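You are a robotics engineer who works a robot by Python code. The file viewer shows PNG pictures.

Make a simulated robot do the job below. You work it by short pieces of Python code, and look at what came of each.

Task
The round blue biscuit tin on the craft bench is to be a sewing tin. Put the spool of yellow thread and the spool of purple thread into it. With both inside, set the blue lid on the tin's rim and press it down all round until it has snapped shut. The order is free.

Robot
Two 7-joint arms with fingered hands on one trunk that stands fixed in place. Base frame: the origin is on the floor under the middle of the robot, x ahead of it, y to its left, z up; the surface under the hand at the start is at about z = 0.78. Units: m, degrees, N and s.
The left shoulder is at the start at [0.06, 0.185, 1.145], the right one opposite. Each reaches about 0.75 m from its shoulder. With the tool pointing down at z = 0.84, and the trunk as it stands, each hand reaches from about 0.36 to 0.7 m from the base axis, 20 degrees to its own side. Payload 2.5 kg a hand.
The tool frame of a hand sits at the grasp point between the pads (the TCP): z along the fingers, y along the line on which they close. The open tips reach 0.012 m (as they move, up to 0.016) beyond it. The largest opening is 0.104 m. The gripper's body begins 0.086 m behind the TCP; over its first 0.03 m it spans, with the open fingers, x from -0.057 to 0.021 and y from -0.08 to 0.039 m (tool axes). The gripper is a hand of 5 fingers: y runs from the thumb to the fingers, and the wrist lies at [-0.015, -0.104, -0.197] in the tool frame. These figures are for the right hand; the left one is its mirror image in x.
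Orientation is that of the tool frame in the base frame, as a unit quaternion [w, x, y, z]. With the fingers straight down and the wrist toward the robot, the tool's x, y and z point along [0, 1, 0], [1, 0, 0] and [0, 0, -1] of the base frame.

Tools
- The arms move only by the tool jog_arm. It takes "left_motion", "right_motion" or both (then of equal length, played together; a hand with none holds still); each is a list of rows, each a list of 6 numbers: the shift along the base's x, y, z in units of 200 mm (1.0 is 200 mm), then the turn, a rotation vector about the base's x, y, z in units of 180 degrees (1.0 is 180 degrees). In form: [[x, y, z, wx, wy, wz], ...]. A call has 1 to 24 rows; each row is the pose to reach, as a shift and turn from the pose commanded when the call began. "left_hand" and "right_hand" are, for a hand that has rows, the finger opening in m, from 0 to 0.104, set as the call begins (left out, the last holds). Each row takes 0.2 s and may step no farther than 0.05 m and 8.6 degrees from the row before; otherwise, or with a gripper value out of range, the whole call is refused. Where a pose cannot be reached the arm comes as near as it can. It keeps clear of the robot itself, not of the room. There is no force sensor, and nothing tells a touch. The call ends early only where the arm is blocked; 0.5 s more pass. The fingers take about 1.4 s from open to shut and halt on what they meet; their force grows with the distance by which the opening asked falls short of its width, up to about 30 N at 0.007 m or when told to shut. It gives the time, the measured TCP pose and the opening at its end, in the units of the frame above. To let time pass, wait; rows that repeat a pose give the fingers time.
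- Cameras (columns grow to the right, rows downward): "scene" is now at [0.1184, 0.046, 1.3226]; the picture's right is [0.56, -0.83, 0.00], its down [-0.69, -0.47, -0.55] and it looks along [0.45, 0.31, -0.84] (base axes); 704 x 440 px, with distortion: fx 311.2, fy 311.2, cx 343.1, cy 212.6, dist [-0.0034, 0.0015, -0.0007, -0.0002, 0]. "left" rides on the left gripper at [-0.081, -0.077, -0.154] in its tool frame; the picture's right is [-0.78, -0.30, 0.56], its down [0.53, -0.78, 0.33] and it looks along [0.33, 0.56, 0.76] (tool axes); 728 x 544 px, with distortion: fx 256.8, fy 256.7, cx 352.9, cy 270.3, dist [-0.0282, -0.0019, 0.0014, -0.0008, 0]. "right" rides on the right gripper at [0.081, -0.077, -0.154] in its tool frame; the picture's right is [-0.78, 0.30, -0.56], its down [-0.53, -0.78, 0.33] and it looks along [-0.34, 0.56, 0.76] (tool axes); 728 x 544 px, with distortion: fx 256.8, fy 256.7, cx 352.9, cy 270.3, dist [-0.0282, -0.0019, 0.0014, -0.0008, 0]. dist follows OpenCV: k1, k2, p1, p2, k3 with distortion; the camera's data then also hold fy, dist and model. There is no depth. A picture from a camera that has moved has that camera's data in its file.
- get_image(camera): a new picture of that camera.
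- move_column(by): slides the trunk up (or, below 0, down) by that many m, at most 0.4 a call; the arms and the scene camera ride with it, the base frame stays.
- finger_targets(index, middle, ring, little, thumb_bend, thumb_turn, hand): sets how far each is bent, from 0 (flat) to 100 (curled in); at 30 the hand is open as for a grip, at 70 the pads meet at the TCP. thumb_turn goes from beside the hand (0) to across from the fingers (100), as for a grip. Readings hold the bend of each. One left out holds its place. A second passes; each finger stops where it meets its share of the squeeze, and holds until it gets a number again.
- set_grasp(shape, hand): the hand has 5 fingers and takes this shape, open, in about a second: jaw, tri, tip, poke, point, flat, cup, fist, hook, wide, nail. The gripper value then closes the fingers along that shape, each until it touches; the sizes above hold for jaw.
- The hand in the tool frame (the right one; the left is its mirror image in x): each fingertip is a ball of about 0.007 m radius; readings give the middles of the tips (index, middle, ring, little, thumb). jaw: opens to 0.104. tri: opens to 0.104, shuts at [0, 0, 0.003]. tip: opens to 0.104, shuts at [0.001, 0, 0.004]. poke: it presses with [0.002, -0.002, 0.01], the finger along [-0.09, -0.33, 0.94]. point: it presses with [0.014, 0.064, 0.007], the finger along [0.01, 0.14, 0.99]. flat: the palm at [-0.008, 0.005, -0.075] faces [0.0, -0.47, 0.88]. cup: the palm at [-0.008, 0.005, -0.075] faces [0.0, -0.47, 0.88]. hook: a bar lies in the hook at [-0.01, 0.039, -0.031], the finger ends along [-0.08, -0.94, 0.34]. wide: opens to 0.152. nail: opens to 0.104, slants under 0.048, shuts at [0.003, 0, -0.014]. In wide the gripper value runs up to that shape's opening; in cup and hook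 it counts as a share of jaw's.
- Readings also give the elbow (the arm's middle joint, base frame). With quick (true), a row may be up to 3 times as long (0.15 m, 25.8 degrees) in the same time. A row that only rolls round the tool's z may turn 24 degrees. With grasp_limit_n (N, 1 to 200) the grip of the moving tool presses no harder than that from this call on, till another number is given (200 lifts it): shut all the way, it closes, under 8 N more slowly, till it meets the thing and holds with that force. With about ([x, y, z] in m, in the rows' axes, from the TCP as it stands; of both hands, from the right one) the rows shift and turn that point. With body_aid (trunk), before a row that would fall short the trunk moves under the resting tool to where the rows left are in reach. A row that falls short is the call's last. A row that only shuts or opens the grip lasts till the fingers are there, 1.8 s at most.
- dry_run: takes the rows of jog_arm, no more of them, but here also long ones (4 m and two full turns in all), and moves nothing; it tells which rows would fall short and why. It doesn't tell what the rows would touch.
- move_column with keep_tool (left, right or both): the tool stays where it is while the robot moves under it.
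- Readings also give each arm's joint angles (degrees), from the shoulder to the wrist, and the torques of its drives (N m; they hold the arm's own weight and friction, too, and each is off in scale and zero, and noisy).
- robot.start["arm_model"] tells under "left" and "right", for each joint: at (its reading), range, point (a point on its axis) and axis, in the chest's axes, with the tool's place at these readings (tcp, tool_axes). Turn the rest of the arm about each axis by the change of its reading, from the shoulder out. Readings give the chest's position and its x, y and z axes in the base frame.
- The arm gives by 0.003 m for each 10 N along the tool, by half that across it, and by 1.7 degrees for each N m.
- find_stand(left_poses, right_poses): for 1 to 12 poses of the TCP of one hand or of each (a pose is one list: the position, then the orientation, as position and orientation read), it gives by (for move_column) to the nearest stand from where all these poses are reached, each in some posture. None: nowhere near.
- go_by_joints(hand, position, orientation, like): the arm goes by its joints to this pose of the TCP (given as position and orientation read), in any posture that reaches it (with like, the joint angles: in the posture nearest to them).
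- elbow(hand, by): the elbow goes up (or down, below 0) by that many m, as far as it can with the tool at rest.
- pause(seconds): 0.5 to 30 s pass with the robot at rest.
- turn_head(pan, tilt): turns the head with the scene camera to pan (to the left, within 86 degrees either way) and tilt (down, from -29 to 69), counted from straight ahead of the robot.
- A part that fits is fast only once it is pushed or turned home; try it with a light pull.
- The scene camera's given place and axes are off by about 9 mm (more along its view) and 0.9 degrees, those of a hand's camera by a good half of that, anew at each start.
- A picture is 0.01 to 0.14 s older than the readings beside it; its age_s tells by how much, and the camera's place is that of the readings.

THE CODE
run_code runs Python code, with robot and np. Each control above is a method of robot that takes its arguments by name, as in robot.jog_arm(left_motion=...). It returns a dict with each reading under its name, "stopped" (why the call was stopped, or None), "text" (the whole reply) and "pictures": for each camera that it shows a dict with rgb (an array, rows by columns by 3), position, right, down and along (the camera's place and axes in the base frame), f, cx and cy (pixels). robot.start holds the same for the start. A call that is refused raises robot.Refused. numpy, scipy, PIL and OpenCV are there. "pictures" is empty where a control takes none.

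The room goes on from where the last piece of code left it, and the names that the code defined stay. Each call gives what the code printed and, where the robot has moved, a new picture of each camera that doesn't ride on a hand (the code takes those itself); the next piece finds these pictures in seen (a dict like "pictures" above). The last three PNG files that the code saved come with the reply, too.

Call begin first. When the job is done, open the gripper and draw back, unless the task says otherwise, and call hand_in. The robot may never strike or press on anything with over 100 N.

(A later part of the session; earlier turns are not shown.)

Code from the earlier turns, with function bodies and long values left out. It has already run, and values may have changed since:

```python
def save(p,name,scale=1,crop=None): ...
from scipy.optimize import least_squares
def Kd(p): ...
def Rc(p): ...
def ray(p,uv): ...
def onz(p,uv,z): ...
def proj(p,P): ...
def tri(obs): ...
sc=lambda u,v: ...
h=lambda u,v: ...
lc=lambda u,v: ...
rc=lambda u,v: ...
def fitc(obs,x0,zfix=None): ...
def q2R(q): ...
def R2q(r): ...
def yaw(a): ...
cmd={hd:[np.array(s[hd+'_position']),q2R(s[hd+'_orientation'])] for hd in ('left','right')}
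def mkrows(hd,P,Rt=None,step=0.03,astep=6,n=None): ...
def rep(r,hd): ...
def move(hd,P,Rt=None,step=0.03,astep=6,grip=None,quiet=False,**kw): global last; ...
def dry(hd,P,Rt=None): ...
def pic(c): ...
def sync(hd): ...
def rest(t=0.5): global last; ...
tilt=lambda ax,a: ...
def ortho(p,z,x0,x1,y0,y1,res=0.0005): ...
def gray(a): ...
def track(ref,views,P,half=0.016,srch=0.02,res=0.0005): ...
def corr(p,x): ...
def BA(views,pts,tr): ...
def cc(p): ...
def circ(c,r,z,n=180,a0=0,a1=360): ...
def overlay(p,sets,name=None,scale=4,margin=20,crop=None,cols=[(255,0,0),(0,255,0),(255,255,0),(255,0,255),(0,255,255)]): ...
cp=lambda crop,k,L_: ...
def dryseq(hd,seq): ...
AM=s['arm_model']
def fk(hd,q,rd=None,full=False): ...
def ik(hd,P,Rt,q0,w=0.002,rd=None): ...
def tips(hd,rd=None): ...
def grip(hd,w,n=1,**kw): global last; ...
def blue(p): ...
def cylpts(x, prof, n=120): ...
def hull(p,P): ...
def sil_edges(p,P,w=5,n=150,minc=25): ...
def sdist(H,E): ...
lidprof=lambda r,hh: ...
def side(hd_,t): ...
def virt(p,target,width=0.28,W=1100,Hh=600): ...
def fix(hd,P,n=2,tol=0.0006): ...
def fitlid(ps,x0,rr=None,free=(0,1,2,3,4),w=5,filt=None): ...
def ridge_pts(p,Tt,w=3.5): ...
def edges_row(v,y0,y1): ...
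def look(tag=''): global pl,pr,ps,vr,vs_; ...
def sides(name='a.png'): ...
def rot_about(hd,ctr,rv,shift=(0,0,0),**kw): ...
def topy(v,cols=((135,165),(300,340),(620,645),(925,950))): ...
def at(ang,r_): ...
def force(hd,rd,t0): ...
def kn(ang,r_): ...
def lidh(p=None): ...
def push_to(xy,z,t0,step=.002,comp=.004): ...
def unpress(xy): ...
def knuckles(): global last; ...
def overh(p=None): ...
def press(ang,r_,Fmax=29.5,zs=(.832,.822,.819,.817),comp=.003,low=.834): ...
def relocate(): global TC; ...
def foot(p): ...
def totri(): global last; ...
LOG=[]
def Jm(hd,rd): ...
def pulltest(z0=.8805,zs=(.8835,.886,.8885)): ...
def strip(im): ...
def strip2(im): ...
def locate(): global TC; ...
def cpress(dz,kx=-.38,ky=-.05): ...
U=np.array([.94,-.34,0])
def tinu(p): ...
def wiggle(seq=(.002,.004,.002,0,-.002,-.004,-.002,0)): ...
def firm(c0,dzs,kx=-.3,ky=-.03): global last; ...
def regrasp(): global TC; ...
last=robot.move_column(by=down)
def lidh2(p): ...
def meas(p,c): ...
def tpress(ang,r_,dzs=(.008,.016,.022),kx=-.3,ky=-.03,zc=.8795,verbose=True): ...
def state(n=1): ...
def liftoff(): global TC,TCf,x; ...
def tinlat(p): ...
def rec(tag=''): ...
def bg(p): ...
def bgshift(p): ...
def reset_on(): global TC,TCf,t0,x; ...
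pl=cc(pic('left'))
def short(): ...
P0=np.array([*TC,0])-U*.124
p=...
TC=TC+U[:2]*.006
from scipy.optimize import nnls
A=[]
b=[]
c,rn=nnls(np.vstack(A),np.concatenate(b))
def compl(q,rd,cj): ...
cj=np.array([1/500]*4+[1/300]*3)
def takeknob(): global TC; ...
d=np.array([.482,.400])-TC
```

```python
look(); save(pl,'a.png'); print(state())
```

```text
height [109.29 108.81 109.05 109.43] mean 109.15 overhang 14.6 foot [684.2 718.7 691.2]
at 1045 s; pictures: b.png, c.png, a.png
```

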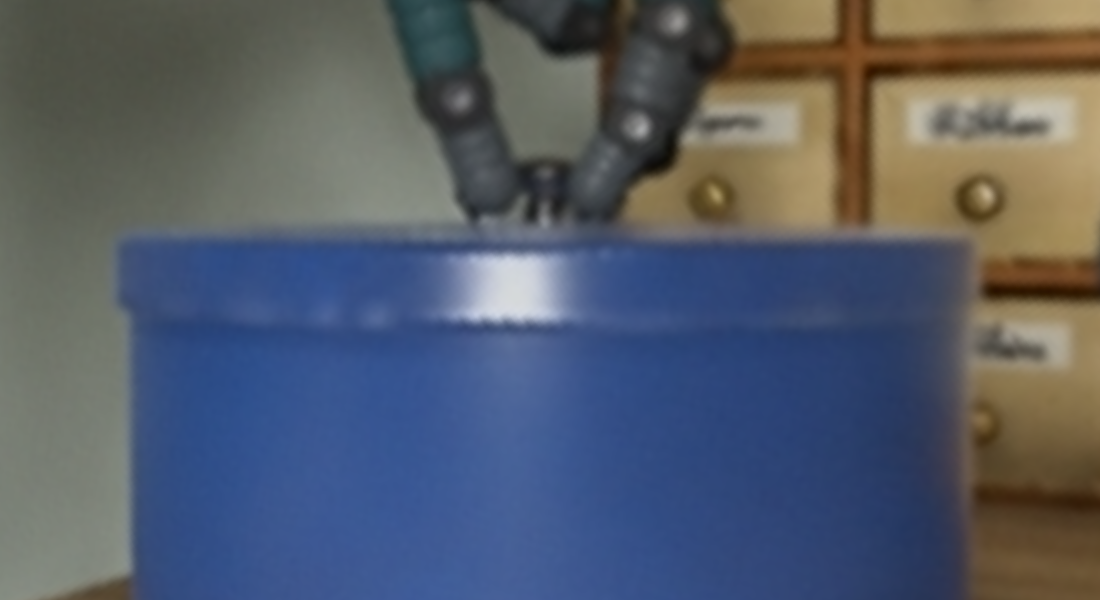

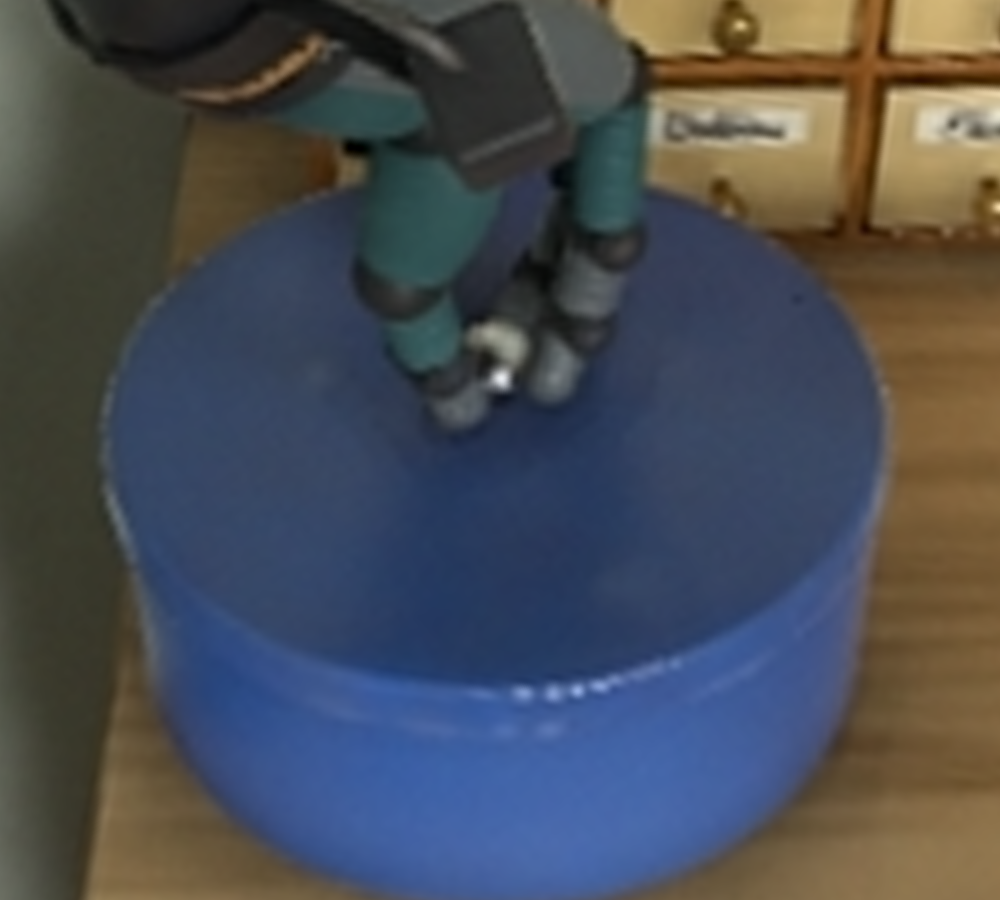

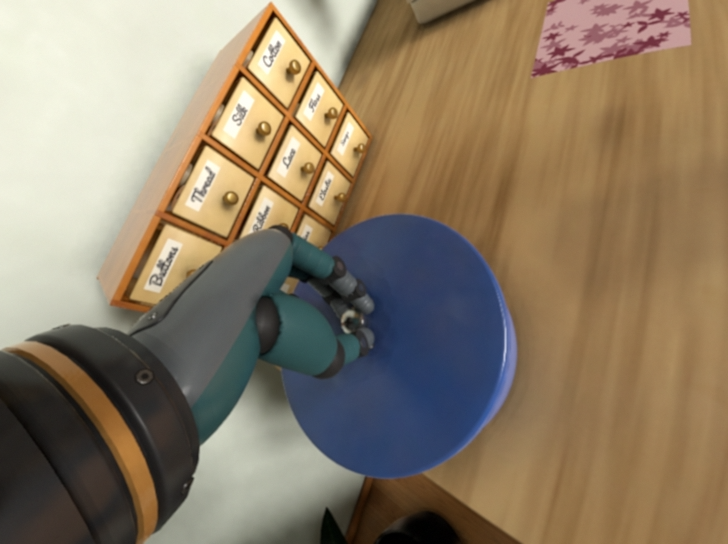

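```python
TCf=np.array([0.4808,0.4000])
move('left',cmd['left'][0]+[0,0,.008],step=.002,quiet=True); rest()
print(short())
move('left',cmd['left'][0]+[0,0,.032],step=.003,quiet=True); rest()
pl=cc(pic('left')); x=fitlid([pl],[*TC,.889,0,0],w=10); x=fitlid([pl],x,w=4)
look(); save(pl,'a.png'); rep(last,'left'); print(last['left_fingertips'])
```

```text
h 113.16 oh 13.3
lid [0.4786 0.4033 0.8867] tilt deg [ 4.6964 -1.5648] [106] [0.0961 0.2869]
lid [0.4786 0.4034 0.8867] tilt deg [ 4.7005 -1.5689] [105] [0.0935 0.2917]
left t 1050.2 pos [0.4797, 0.3994, 0.9177] err mm [-1.7  0.7 -2.5] deg [ 0.6 -0.  -0.2] gap 0.0084 stop None
[[-0.01, 0.0064, 0.0048], [0.0093, 0.0103, 0.0032], [0.0255, -0.0041, -0.0664], [0.0364, -0.006, -0.0699], [0.0005, -0.0165, 0.0027]]
at 1050 s; pictures: scene, b.png, c.png, a.png
```

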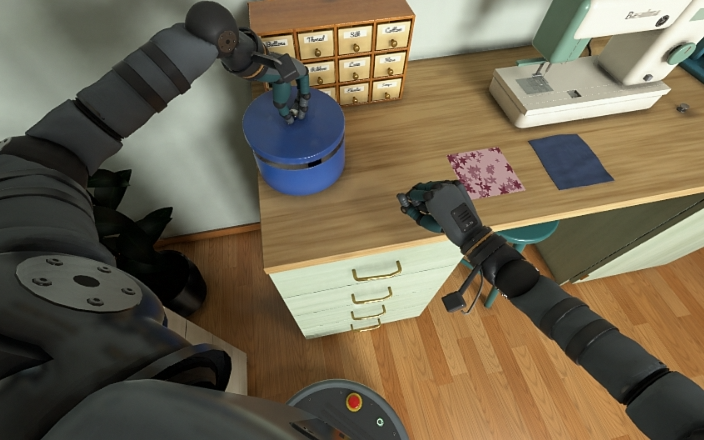

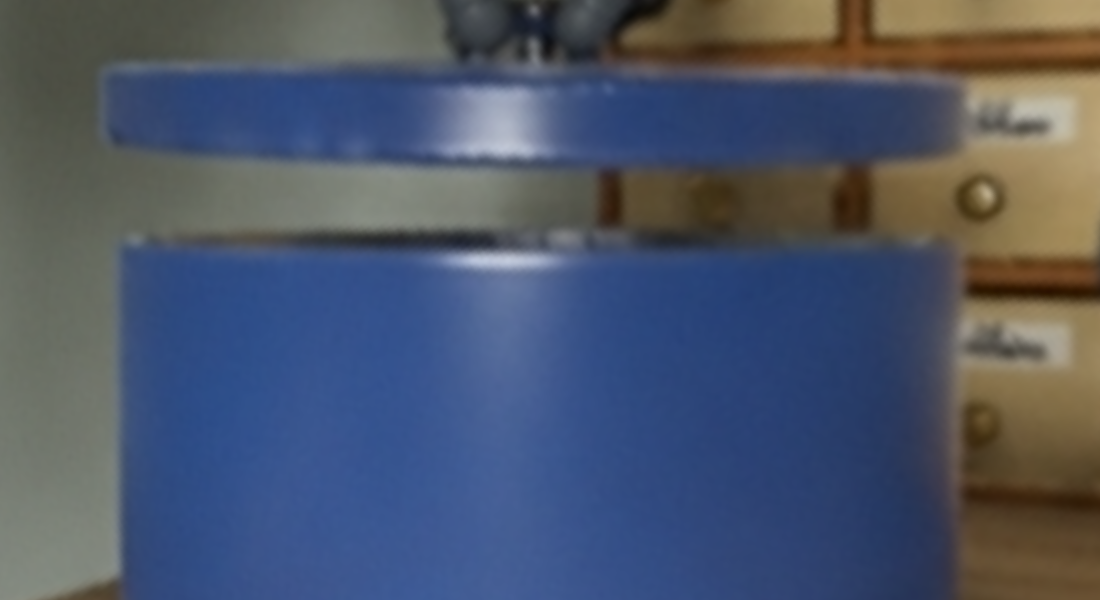

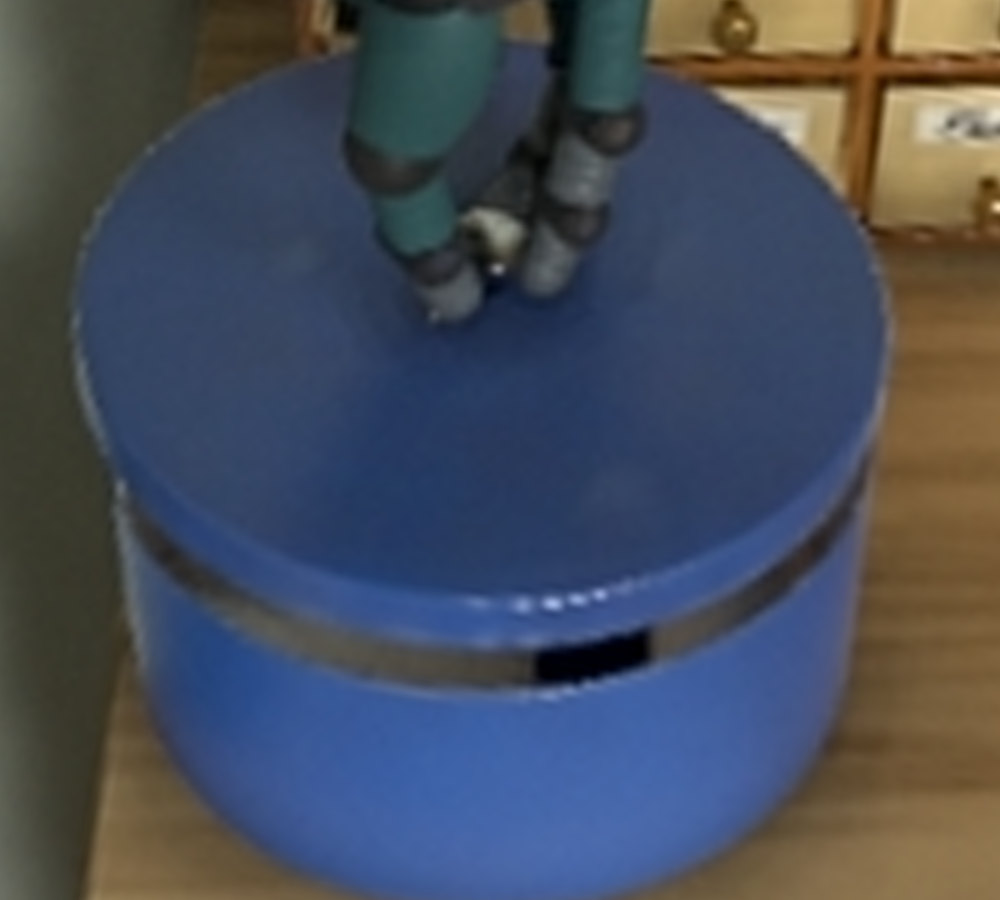

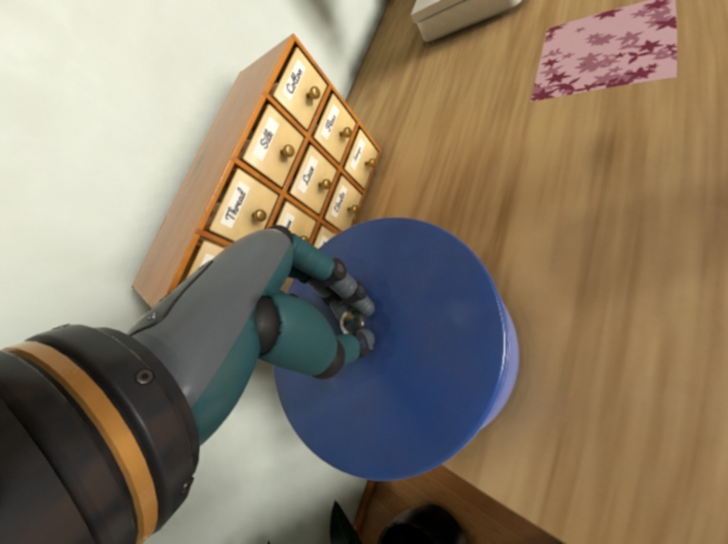

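```python
for z in (.882,.878,.873,.870):
    tl=np.degrees(x[3:5]); rot_about('left',x[:3],[.7*(.2-tl[0]),.7*(-.6-tl[1]),0],[.8*(TCf[0]-x[0]),.8*(TCf[1]-x[1]),z-x[2]],step=.005,astep=1,quiet=True); rest()
    pl=cc(pic('left')); x=fitlid([pl],[*TCf,z,0,-.01],w=8); x=fitlid([pl],x,w=4)
look(); sides(); print(TCf,edges_row(vr,155,180),edges_row(vr,265,290)); rep(last,'left')
```

```text
lid [0.4806 0.4003 0.8824] tilt deg [ 1.4463 -0.9409] [111] [0.1395 0.3606]
lid [0.4806 0.4003 0.8824] tilt deg [ 1.4661 -0.9487] [111] [0.1358 0.3612]
lid [0.481  0.4006 0.8765] tilt deg [ 0.5627 -0.5541] [119] [0.1452 0.4317]
lid [0.4811 0.4006 0.8765] tilt deg [ 0.5699 -0.5514] [119] [0.1433 0.4281]
lid [0.4801 0.4006 0.8731] tilt deg [ 0.5098 -0.4714] [121] [0.127  0.3964]
lid [0.4801 0.4006 0.8731] tilt deg [ 0.5487 -0.4823] [122] [0.1311 0.3991]
lid [0.479  0.3993 0.8707] tilt deg [-0.62   -0.9782] [126] [0.1104 0.3024]
lid [0.479  0.3993 0.8708] tilt deg [-0.6169 -0.97  ] [126] [0.1116 0.3045]
[0.4808 0.4   ] ([np.int64(114), np.int64(969)], np.float64(541.5), np.int64(855)) ([np.int64(119), np.int64(962)], np.float64(540.5), np.int64(843))
left t 1055.1 pos [0.4809, 0.3981, 0.9023] err mm [-3.2  0.7 -2.4] deg [ 0.6  0.1 -0.2] gap 0.0085 stop None
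at 1055 s; pictures: scene, b.png, c.png, a.png
```

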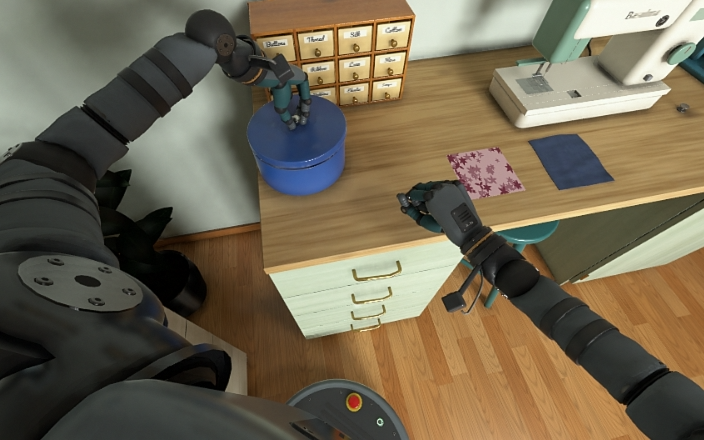

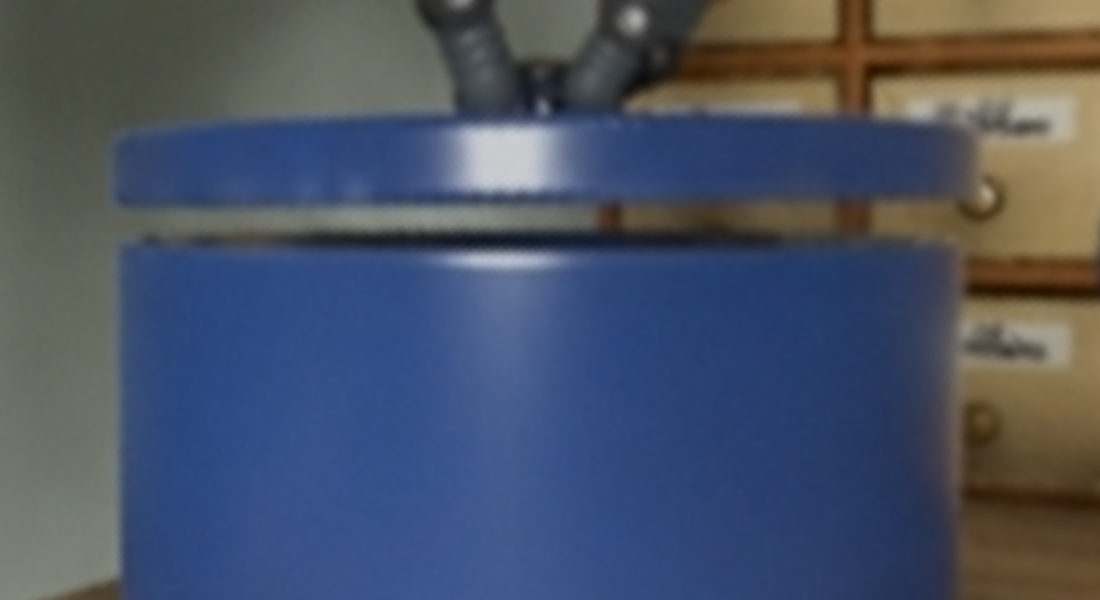

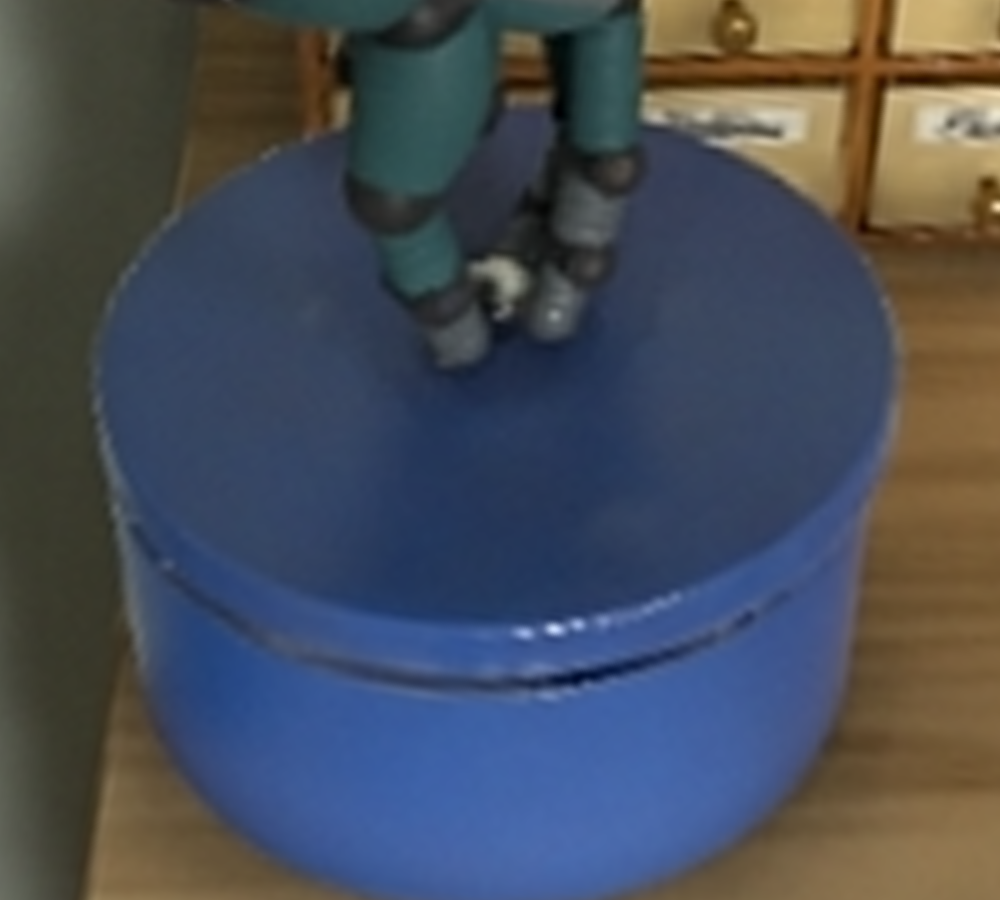

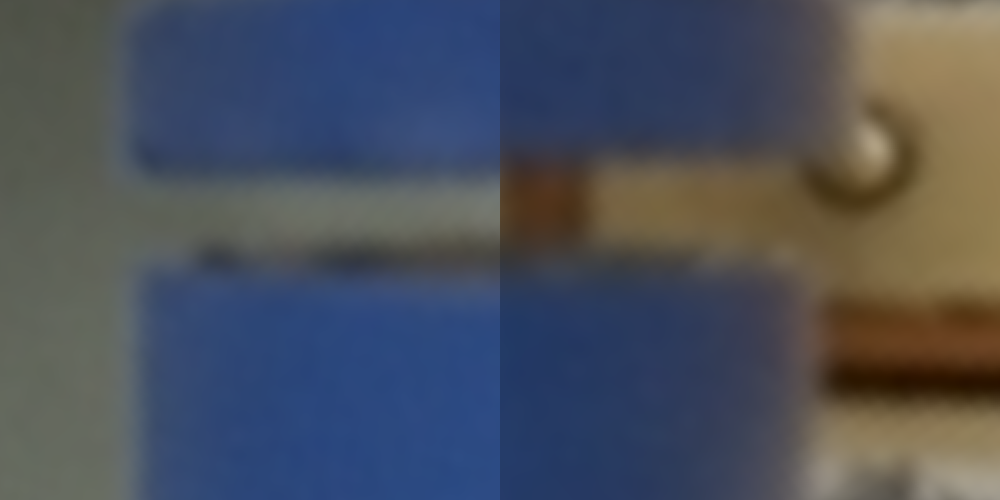

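```python
rot_about('left',x[:3],[.5,.25,0],[.0003,.0006,-.002],step=.005,astep=1,quiet=True); rest()
pl=cc(pic('left')); x=fitlid([pl],[*TCf,.869,0,-.01],w=8); x=fitlid([pl],x,w=4)
t0=np.array(last['left_joint torques'])
def rec2(tag=''):
    rest(); p=cc(pic('right')); F=force('left',last,t0)
    try: m=meas(p,TC)[1]
    except Exception: m=np.zeros(4)
    print(tag,'cmdz',round(cmd['left'][0][2],4),'p',last['left_position'],'F',F,'h2',np.round(lidh2(p)-465,1),'h',round(m.mean(),2),'oh',overh(p),'foot',foot(p)[1]); return F
for i in range(6):
    move('left',cmd['left'][0]+[0,0,-.0025],step=.002,quiet=True); F=rec2()
    if F[2]>6: break
look(); sides()
```

```text
lid [0.4818 0.3985 0.8691] tilt deg [-0.2977 -0.7131] [122] [0.1492 0.3262]
lid [0.4818 0.3985 0.8691] tilt deg [-0.2976 -0.7078] [122] [0.1492 0.3264]
 cmdz 0.9001 p [0.4822, 0.3986, 0.8994] F [ 0.5 -0.  -0.3] h2 [-6.9 -9.2 -9.5 -7.3 -1.6] h 101.86 oh 1.9 foot 718.1
 cmdz 0.8976 p [0.4831, 0.3984, 0.8967] F [-1.1  0.5  0.6] h2 [-5.4 86.9 88.5 84.1 80.5] h 97.79 oh 2.2 foot 718.1
 cmdz 0.8951 p [0.4822, 0.3989, 0.8928] F [-1.1  0.5  2.6] h2 [71.5 70.8 69.7 58.6 51.1] h 110.92 oh 1.9 foot 718.2
 cmdz 0.8926 p [0.4823, 0.3992, 0.8881] F [ 0.7  1.1 -1.1] h2 [52.3 48.4 43.5 29.7 24.1] h 116.52 oh 4.5 foot 718.9
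 cmdz 0.8901 p [0.4836, 0.3999, 0.8868] F [0.1 1.5 0.3] h2 [44.3 39.1 33.5 18.9 15.9] h 114.99 oh 6.4 foot 718.9
 cmdz 0.8876 p [0.4819, 0.3994, 0.8841] F [-1.8  3.   0.7] h2 [37.3 27.2 22.6  3.9  6. ] h 112.83 oh 8.1 foot 718.8
at 1064 s; pictures: scene, b.png, c.png, a.png
```

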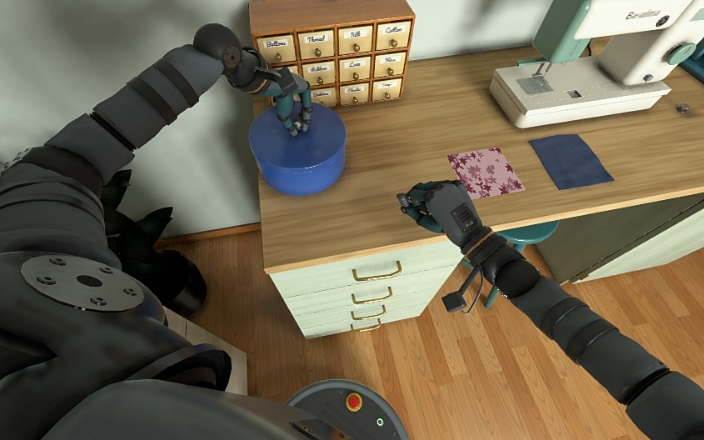

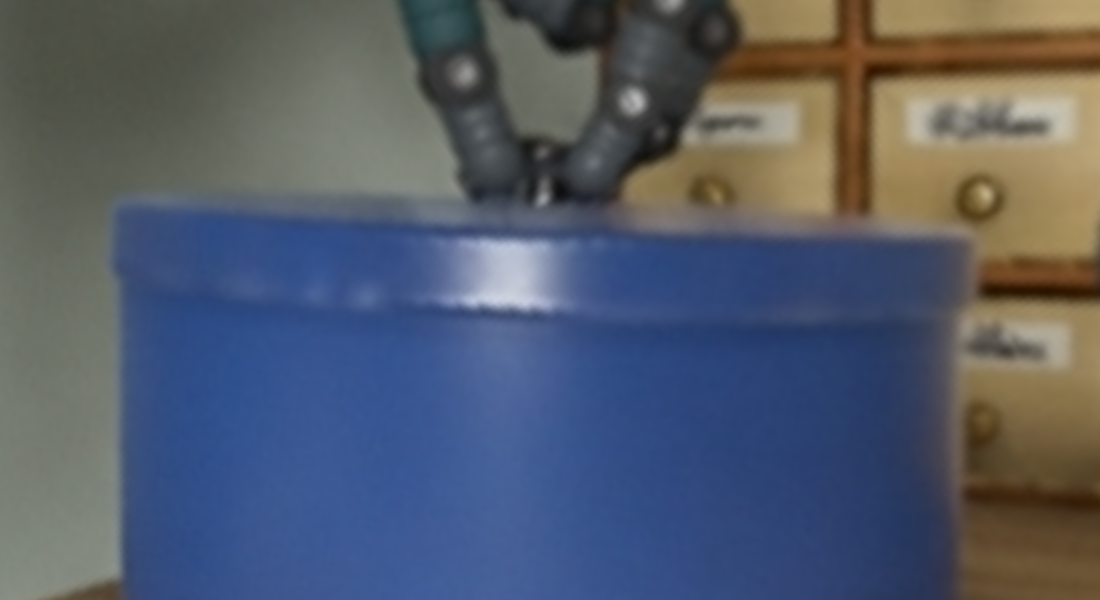

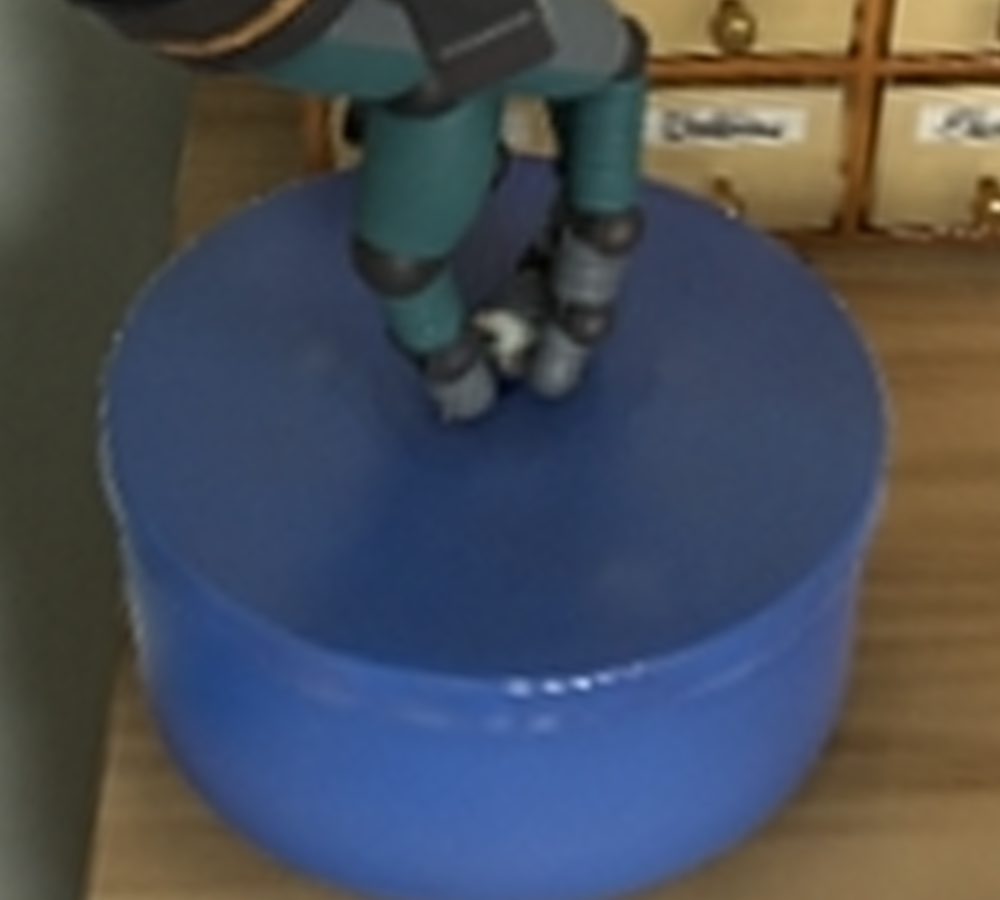

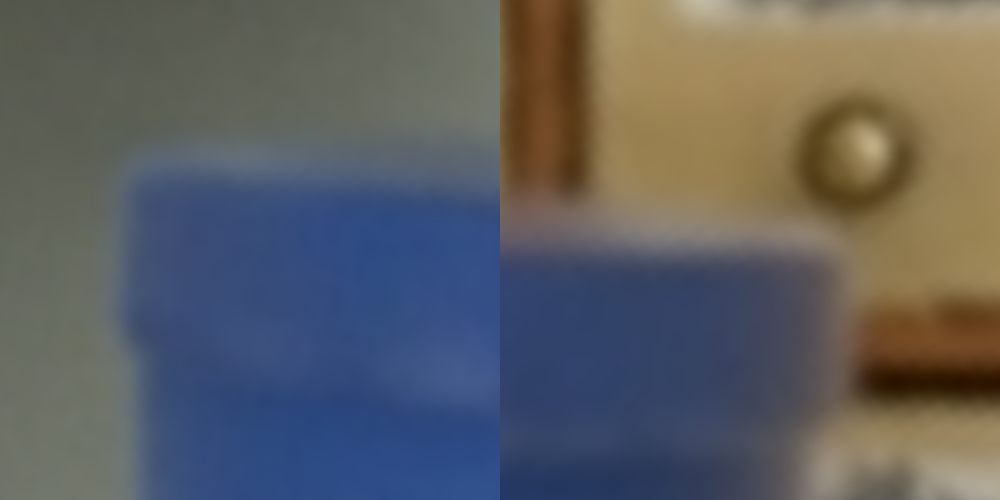

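```python
for i in range(10):
    move('left',cmd['left'][0]+[0,0,-.0013],step=.002,quiet=True); F=rec2()
    if F[2]>9: break
look(); sides()
```

```text
cmdz 0.8863 p [0.4819, 0.3992, 0.8839] F [-1.3 -0.1  0.6] h2 [25.8 19.1 13.7  2.6  7.3] h 111.9 oh 9.0 foot 718.7
 cmdz 0.885 p [0.4831, 0.3986, 0.8827] F [-2.8  0.5  1.1] h2 [19.6 13.6 10.6 -1.4  3.7] h 110.97 oh 8.8 foot 718.8
 cmdz 0.8837 p [0.4819, 0.3977, 0.8818] F [-2.8  1.7  2. ] h2 [15.9 11.3  9.3 -1.3  3. ] h 110.51 oh 8.9 foot 719.0
 cmdz 0.8824 p [0.4816, 0.3987, 0.8814] F [-0.9  1.9  3.2] h2 [11.6  7.8  6.7 -0.9  3.6] h 110.12 oh 11.0 foot 718.8
 cmdz 0.8811 p [0.4818, 0.399, 0.881] F [-5.2  1.8  5.1] h2 [8.2 6.6 5.9 0.5 5.5] h 109.97 oh 11.3 foot 719.0
 cmdz 0.8798 p [0.4818, 0.3984, 0.8811] F [-6.  -0.2  8.9] h2 [8.  5.6 5.7 0.3 5. ] h 109.96 oh 11.7 foot 718.9
 cmdz 0.8785 p [0.4818, 0.3984, 0.8812] F [-8.   0.3 11.4] h2 [7.9 5.7 5.4 0.8 6.3] h 109.96 oh 11.1 foot 718.7
at 1070 s; pictures: scene, b.png, c.png, a.png
```

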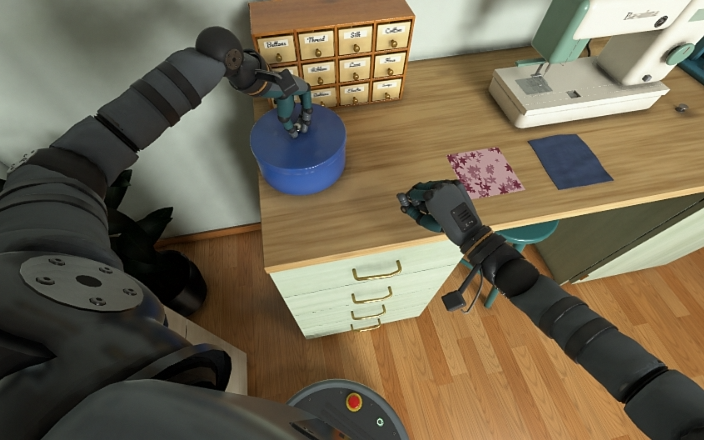

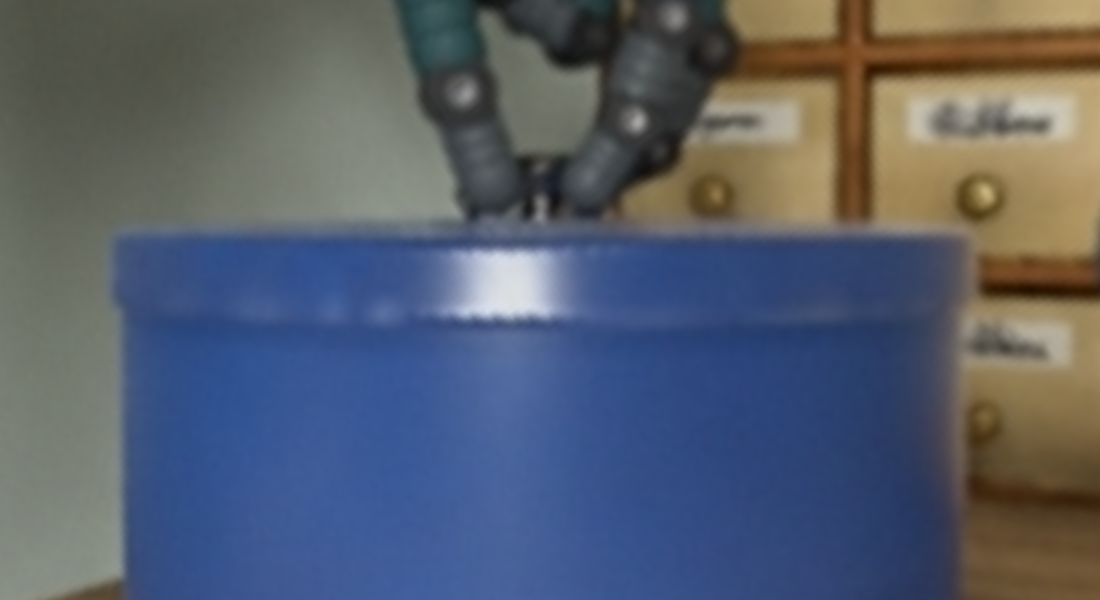

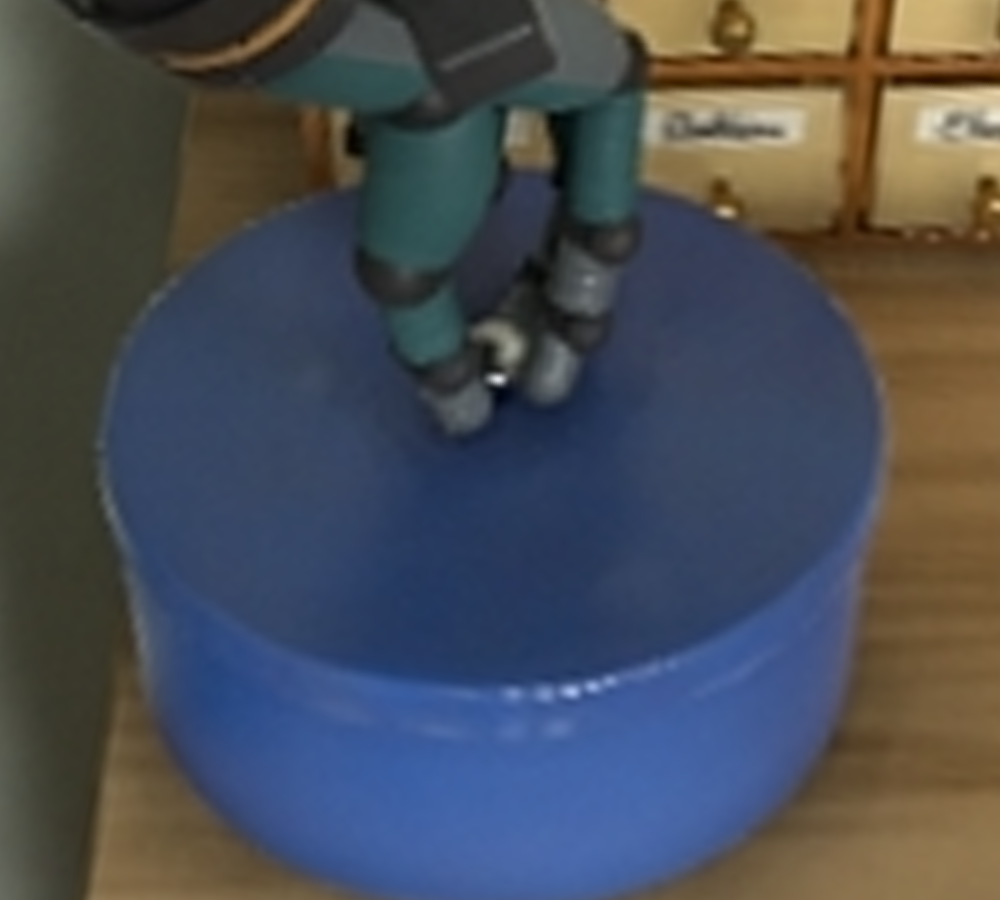

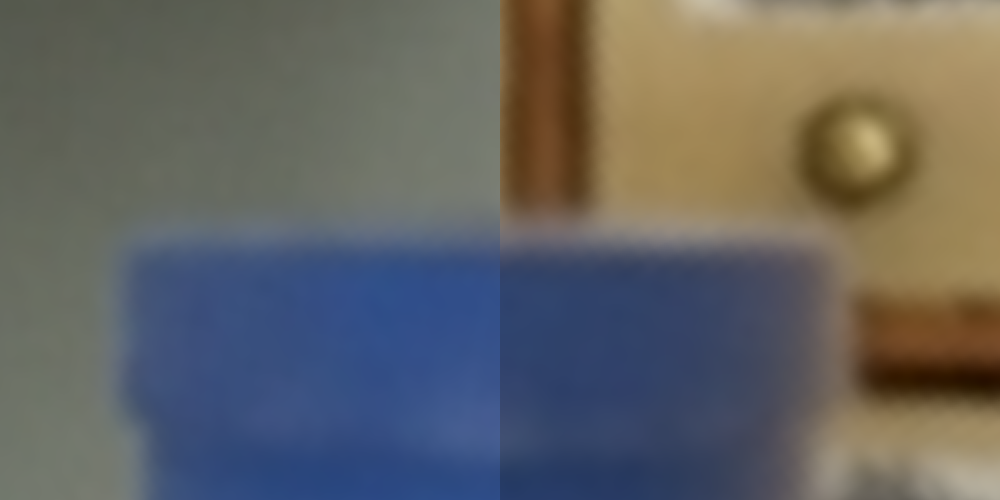

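```python
xy=np.array(last['left_position'][:2]); c0=cmd['left'][0].copy(); c0[2]=.8835; c0[0]-=.001; print(c0)
for dz in (.006,.013,.020):
    move('left',c0+[-.3*dz,-.03*dz,-dz],step=.007,quiet=True); rec2(dz)
rest(1.5)
for dz in (.010,.003):
    move('left',c0+[-.3*dz,-.03*dz,-dz],step=.007,quiet=True); rec2(dz)
for i in range(12):
    move('left',cmd['left'][0]+[0.0001,0,.0007],step=.001,quiet=True); rec2()
    if meas(cc(pic('right')),TC)[1].mean()>111.0: break
look(); sides()
```

```text
[0.4836 0.3978 0.8835]
0.006 cmdz 0.8775 p [0.4813, 0.3983, 0.8812] F [0.  0.7 9.5] h2 [7.8 5.3 6.  0.2 6. ] h 109.99 oh 11.9 foot 718.8
0.013 cmdz 0.8705 p [0.4813, 0.3977, 0.8809] F [-0.9 -0.1 20. ] h2 [7.4 5.1 5.4 0.3 7.8] h 109.9 oh 12.1 foot 719.9
0.02 cmdz 0.8635 p [0.4816, 0.3972, 0.8826] F [-0.1  0.7 29.5] h2 [8.1 6.8 6.1 2.  7.7] h 109.99 oh 12.1 foot 711.5
0.01 cmdz 0.8735 p [0.4818, 0.3973, 0.8826] F [ 2.9 -0.2 14.3] h2 [8.7 7.  6.8 2.1 8.3] h 110.03 oh 11.8 foot 720.6
0.003 cmdz 0.8805 p [0.481, 0.3977, 0.8805] F [ 2.1 -0.7  4.9] h2 [9.  6.8 6.8 1.9 8.5] h 110.06 oh 11.8 foot 720.7
 cmdz 0.8812 p [0.481, 0.3978, 0.8805] F [ 0.1 -2.3  4.4] h2 [8.5 6.7 6.9 1.2 7.7] h 109.94 oh 11.9 foot 720.1
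 cmdz 0.8819 p [0.481, 0.3978, 0.8805] F [-0.1 -2.5  4.8] h2 [8.6 6.6 6.6 1.4 7.7] h 110.07 oh 11.6 foot 720.4
 cmdz 0.8826 p [0.4811, 0.3978, 0.8805] F [-0.1 -2.4  3.3] h2 [8.5 6.5 6.2 1.9 7.1] h 109.96 oh 11.6 foot 719.8
 cmdz 0.8833 p [0.4811, 0.3978, 0.8805] F [-0.5 -2.4  3.5] h2 [8.7 6.6 7.2 2.  8. ] h 110.06 oh 12.2 foot 719.8
 cmdz 0.884 p [0.4807, 0.3979, 0.8806] F [ 3.1 -2.5  0.6] h2 [8.4 6.3 6.5 1.4 7.2] h 109.97 oh 11.6 foot 719.9
 cmdz 0.8847 p [0.4811, 0.3989, 0.8816] F [ 2.7  0.1 -2.4] h2 [7.9 5.7 6.4 1.9 6.6] h 110.0 oh 11.7 foot 714.6
 cmdz 0.8854 p [0.4805, 0.3992, 0.8831] F [-0.1  0.4  0.4] h2 [20.7 21.9 23.9 20.1 17. ] h 113.03 oh 10.5 foot 713.9
at 1084 s; pictures: scene, b.png, c.png, a.png
```

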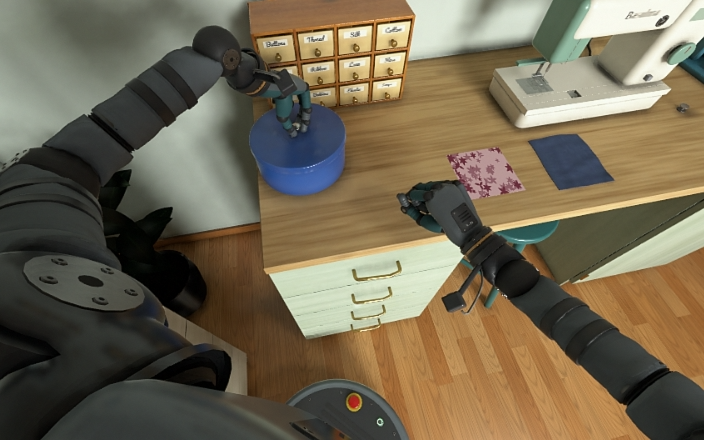

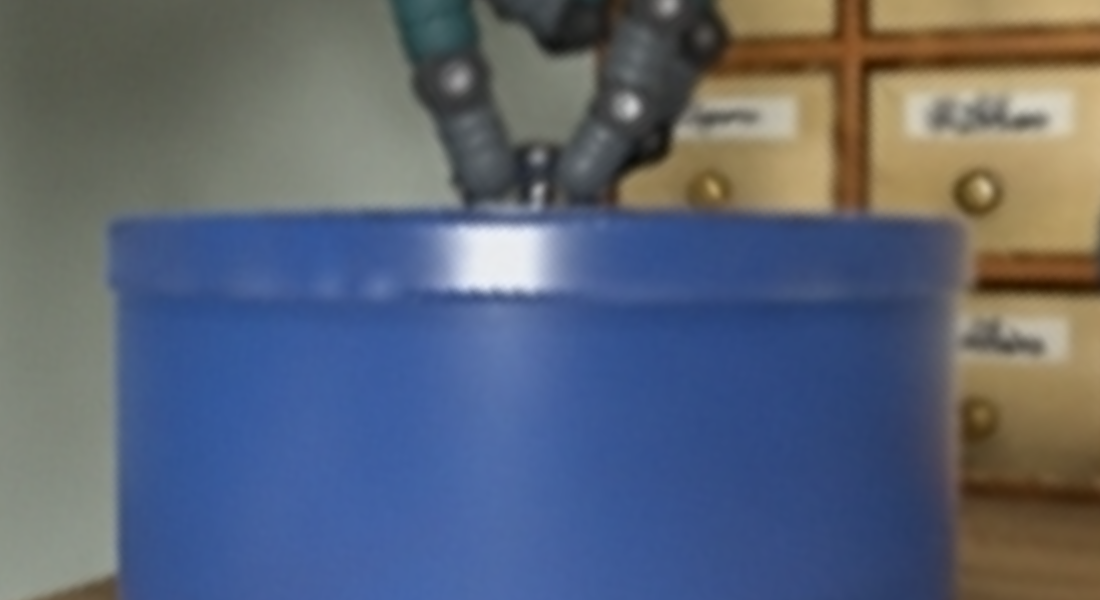

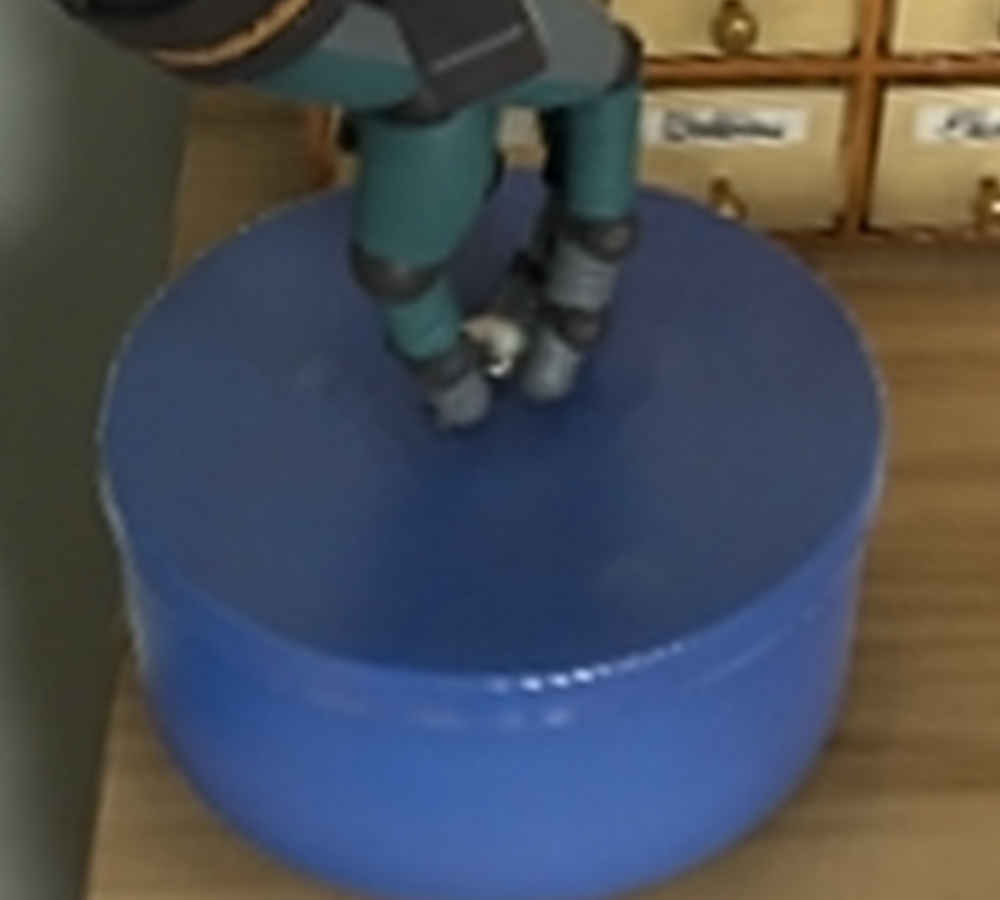

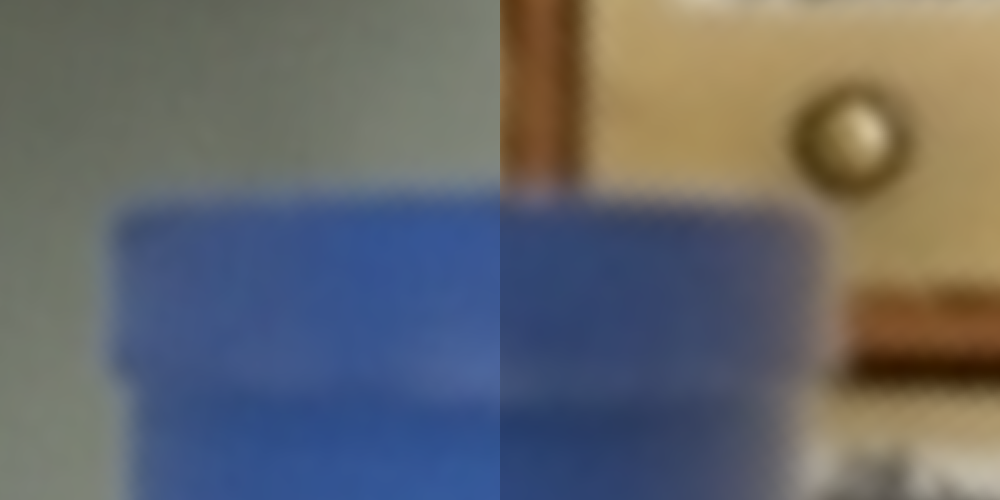

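```python
print(tinlat(cc(pic('right'))))
pl=cc(pic('left')); x=fitlid([pl],[*TC,.853,0,0],w=8); x=fitlid([pl],x,w=4)
TCf=x[:2].copy()
def lift_align():
    global x,pl
    move('left',cmd['left'][0]+[0,0,.034],step=.003,quiet=True); rest()
    pl=cc(pic('left')); x=fitlid([pl],[*TCf,.887,0,0],w=10); x=fitlid([pl],x,w=4)
    for z in (.880,.874,.870):
        tl=np.degrees(x[3:5]); rot_about('left',x[:3],[.6*(.2-tl[0]),.6*(-.6-tl[1]),0],[.6*(TCf[0]-x[0]),.6*(TCf[1]-x[1]),z-x[2]],step=.005,astep=1,quiet=True); rest()
        pl=cc(pic('left')); x=fitlid([pl],[*TCf,z,0,-.01],w=8); x=fitlid([pl],x,w=4)
    look(); sides(); print(TCf,edges_row(vr,155,180),edges_row(vr,265,290)); rep(last,'left')
lift_align()
```

```text
(np.float64(535.1399301675978), np.float64(829.3801396648046))
lid [0.48   0.4012 0.8507] tilt deg [-1.0658 -0.2517] [118] [0.1293 0.3189]
lid [0.48   0.4012 0.8507] tilt deg [-1.0613 -0.2497] [118] [0.1296 0.3201]
lid [0.4803 0.3996 0.8848] tilt deg [-2.4381 -0.4923] [115] [0.1216 0.4067]
lid [0.4803 0.3996 0.8848] tilt deg [-2.4571 -0.4593] [116] [0.1258 0.3992]
lid [0.4809 0.399  0.8792] tilt deg [-0.8639 -0.6813] [108] [0.109  0.3821]
lid [0.4809 0.399  0.8792] tilt deg [-0.876  -0.6678] [108] [0.1112 0.3821]
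lid [0.4796 0.4029 0.8751] tilt deg [1.0704 0.0517] [108] [0.1281 0.3522]
lid [0.4796 0.4029 0.8751] tilt deg [1.0579 0.0608] [107] [0.1242 0.3346]
lid [0.4796 0.4011 0.8701] tilt deg [0.6715 0.0064] [109] [0.1146 0.3771]
lid [0.4796 0.4011 0.8701] tilt deg [0.673  0.0128] [109] [0.1147 0.3749]
[0.48   0.4012] ([np.int64(110), np.int64(967)], np.float64(538.5), np.int64(857)) ([np.int64(116), np.int64(960)], np.float64(538.0), np.int64(844))
left t 1091.4 pos [0.4823, 0.3984, 0.9013] err mm [-0.4  0.6 -2.9] deg [ 0.5  0.5 -0.4] gap 0.0083 stop None
at 1091 s; pictures: scene, b.png, c.png, a.png
```

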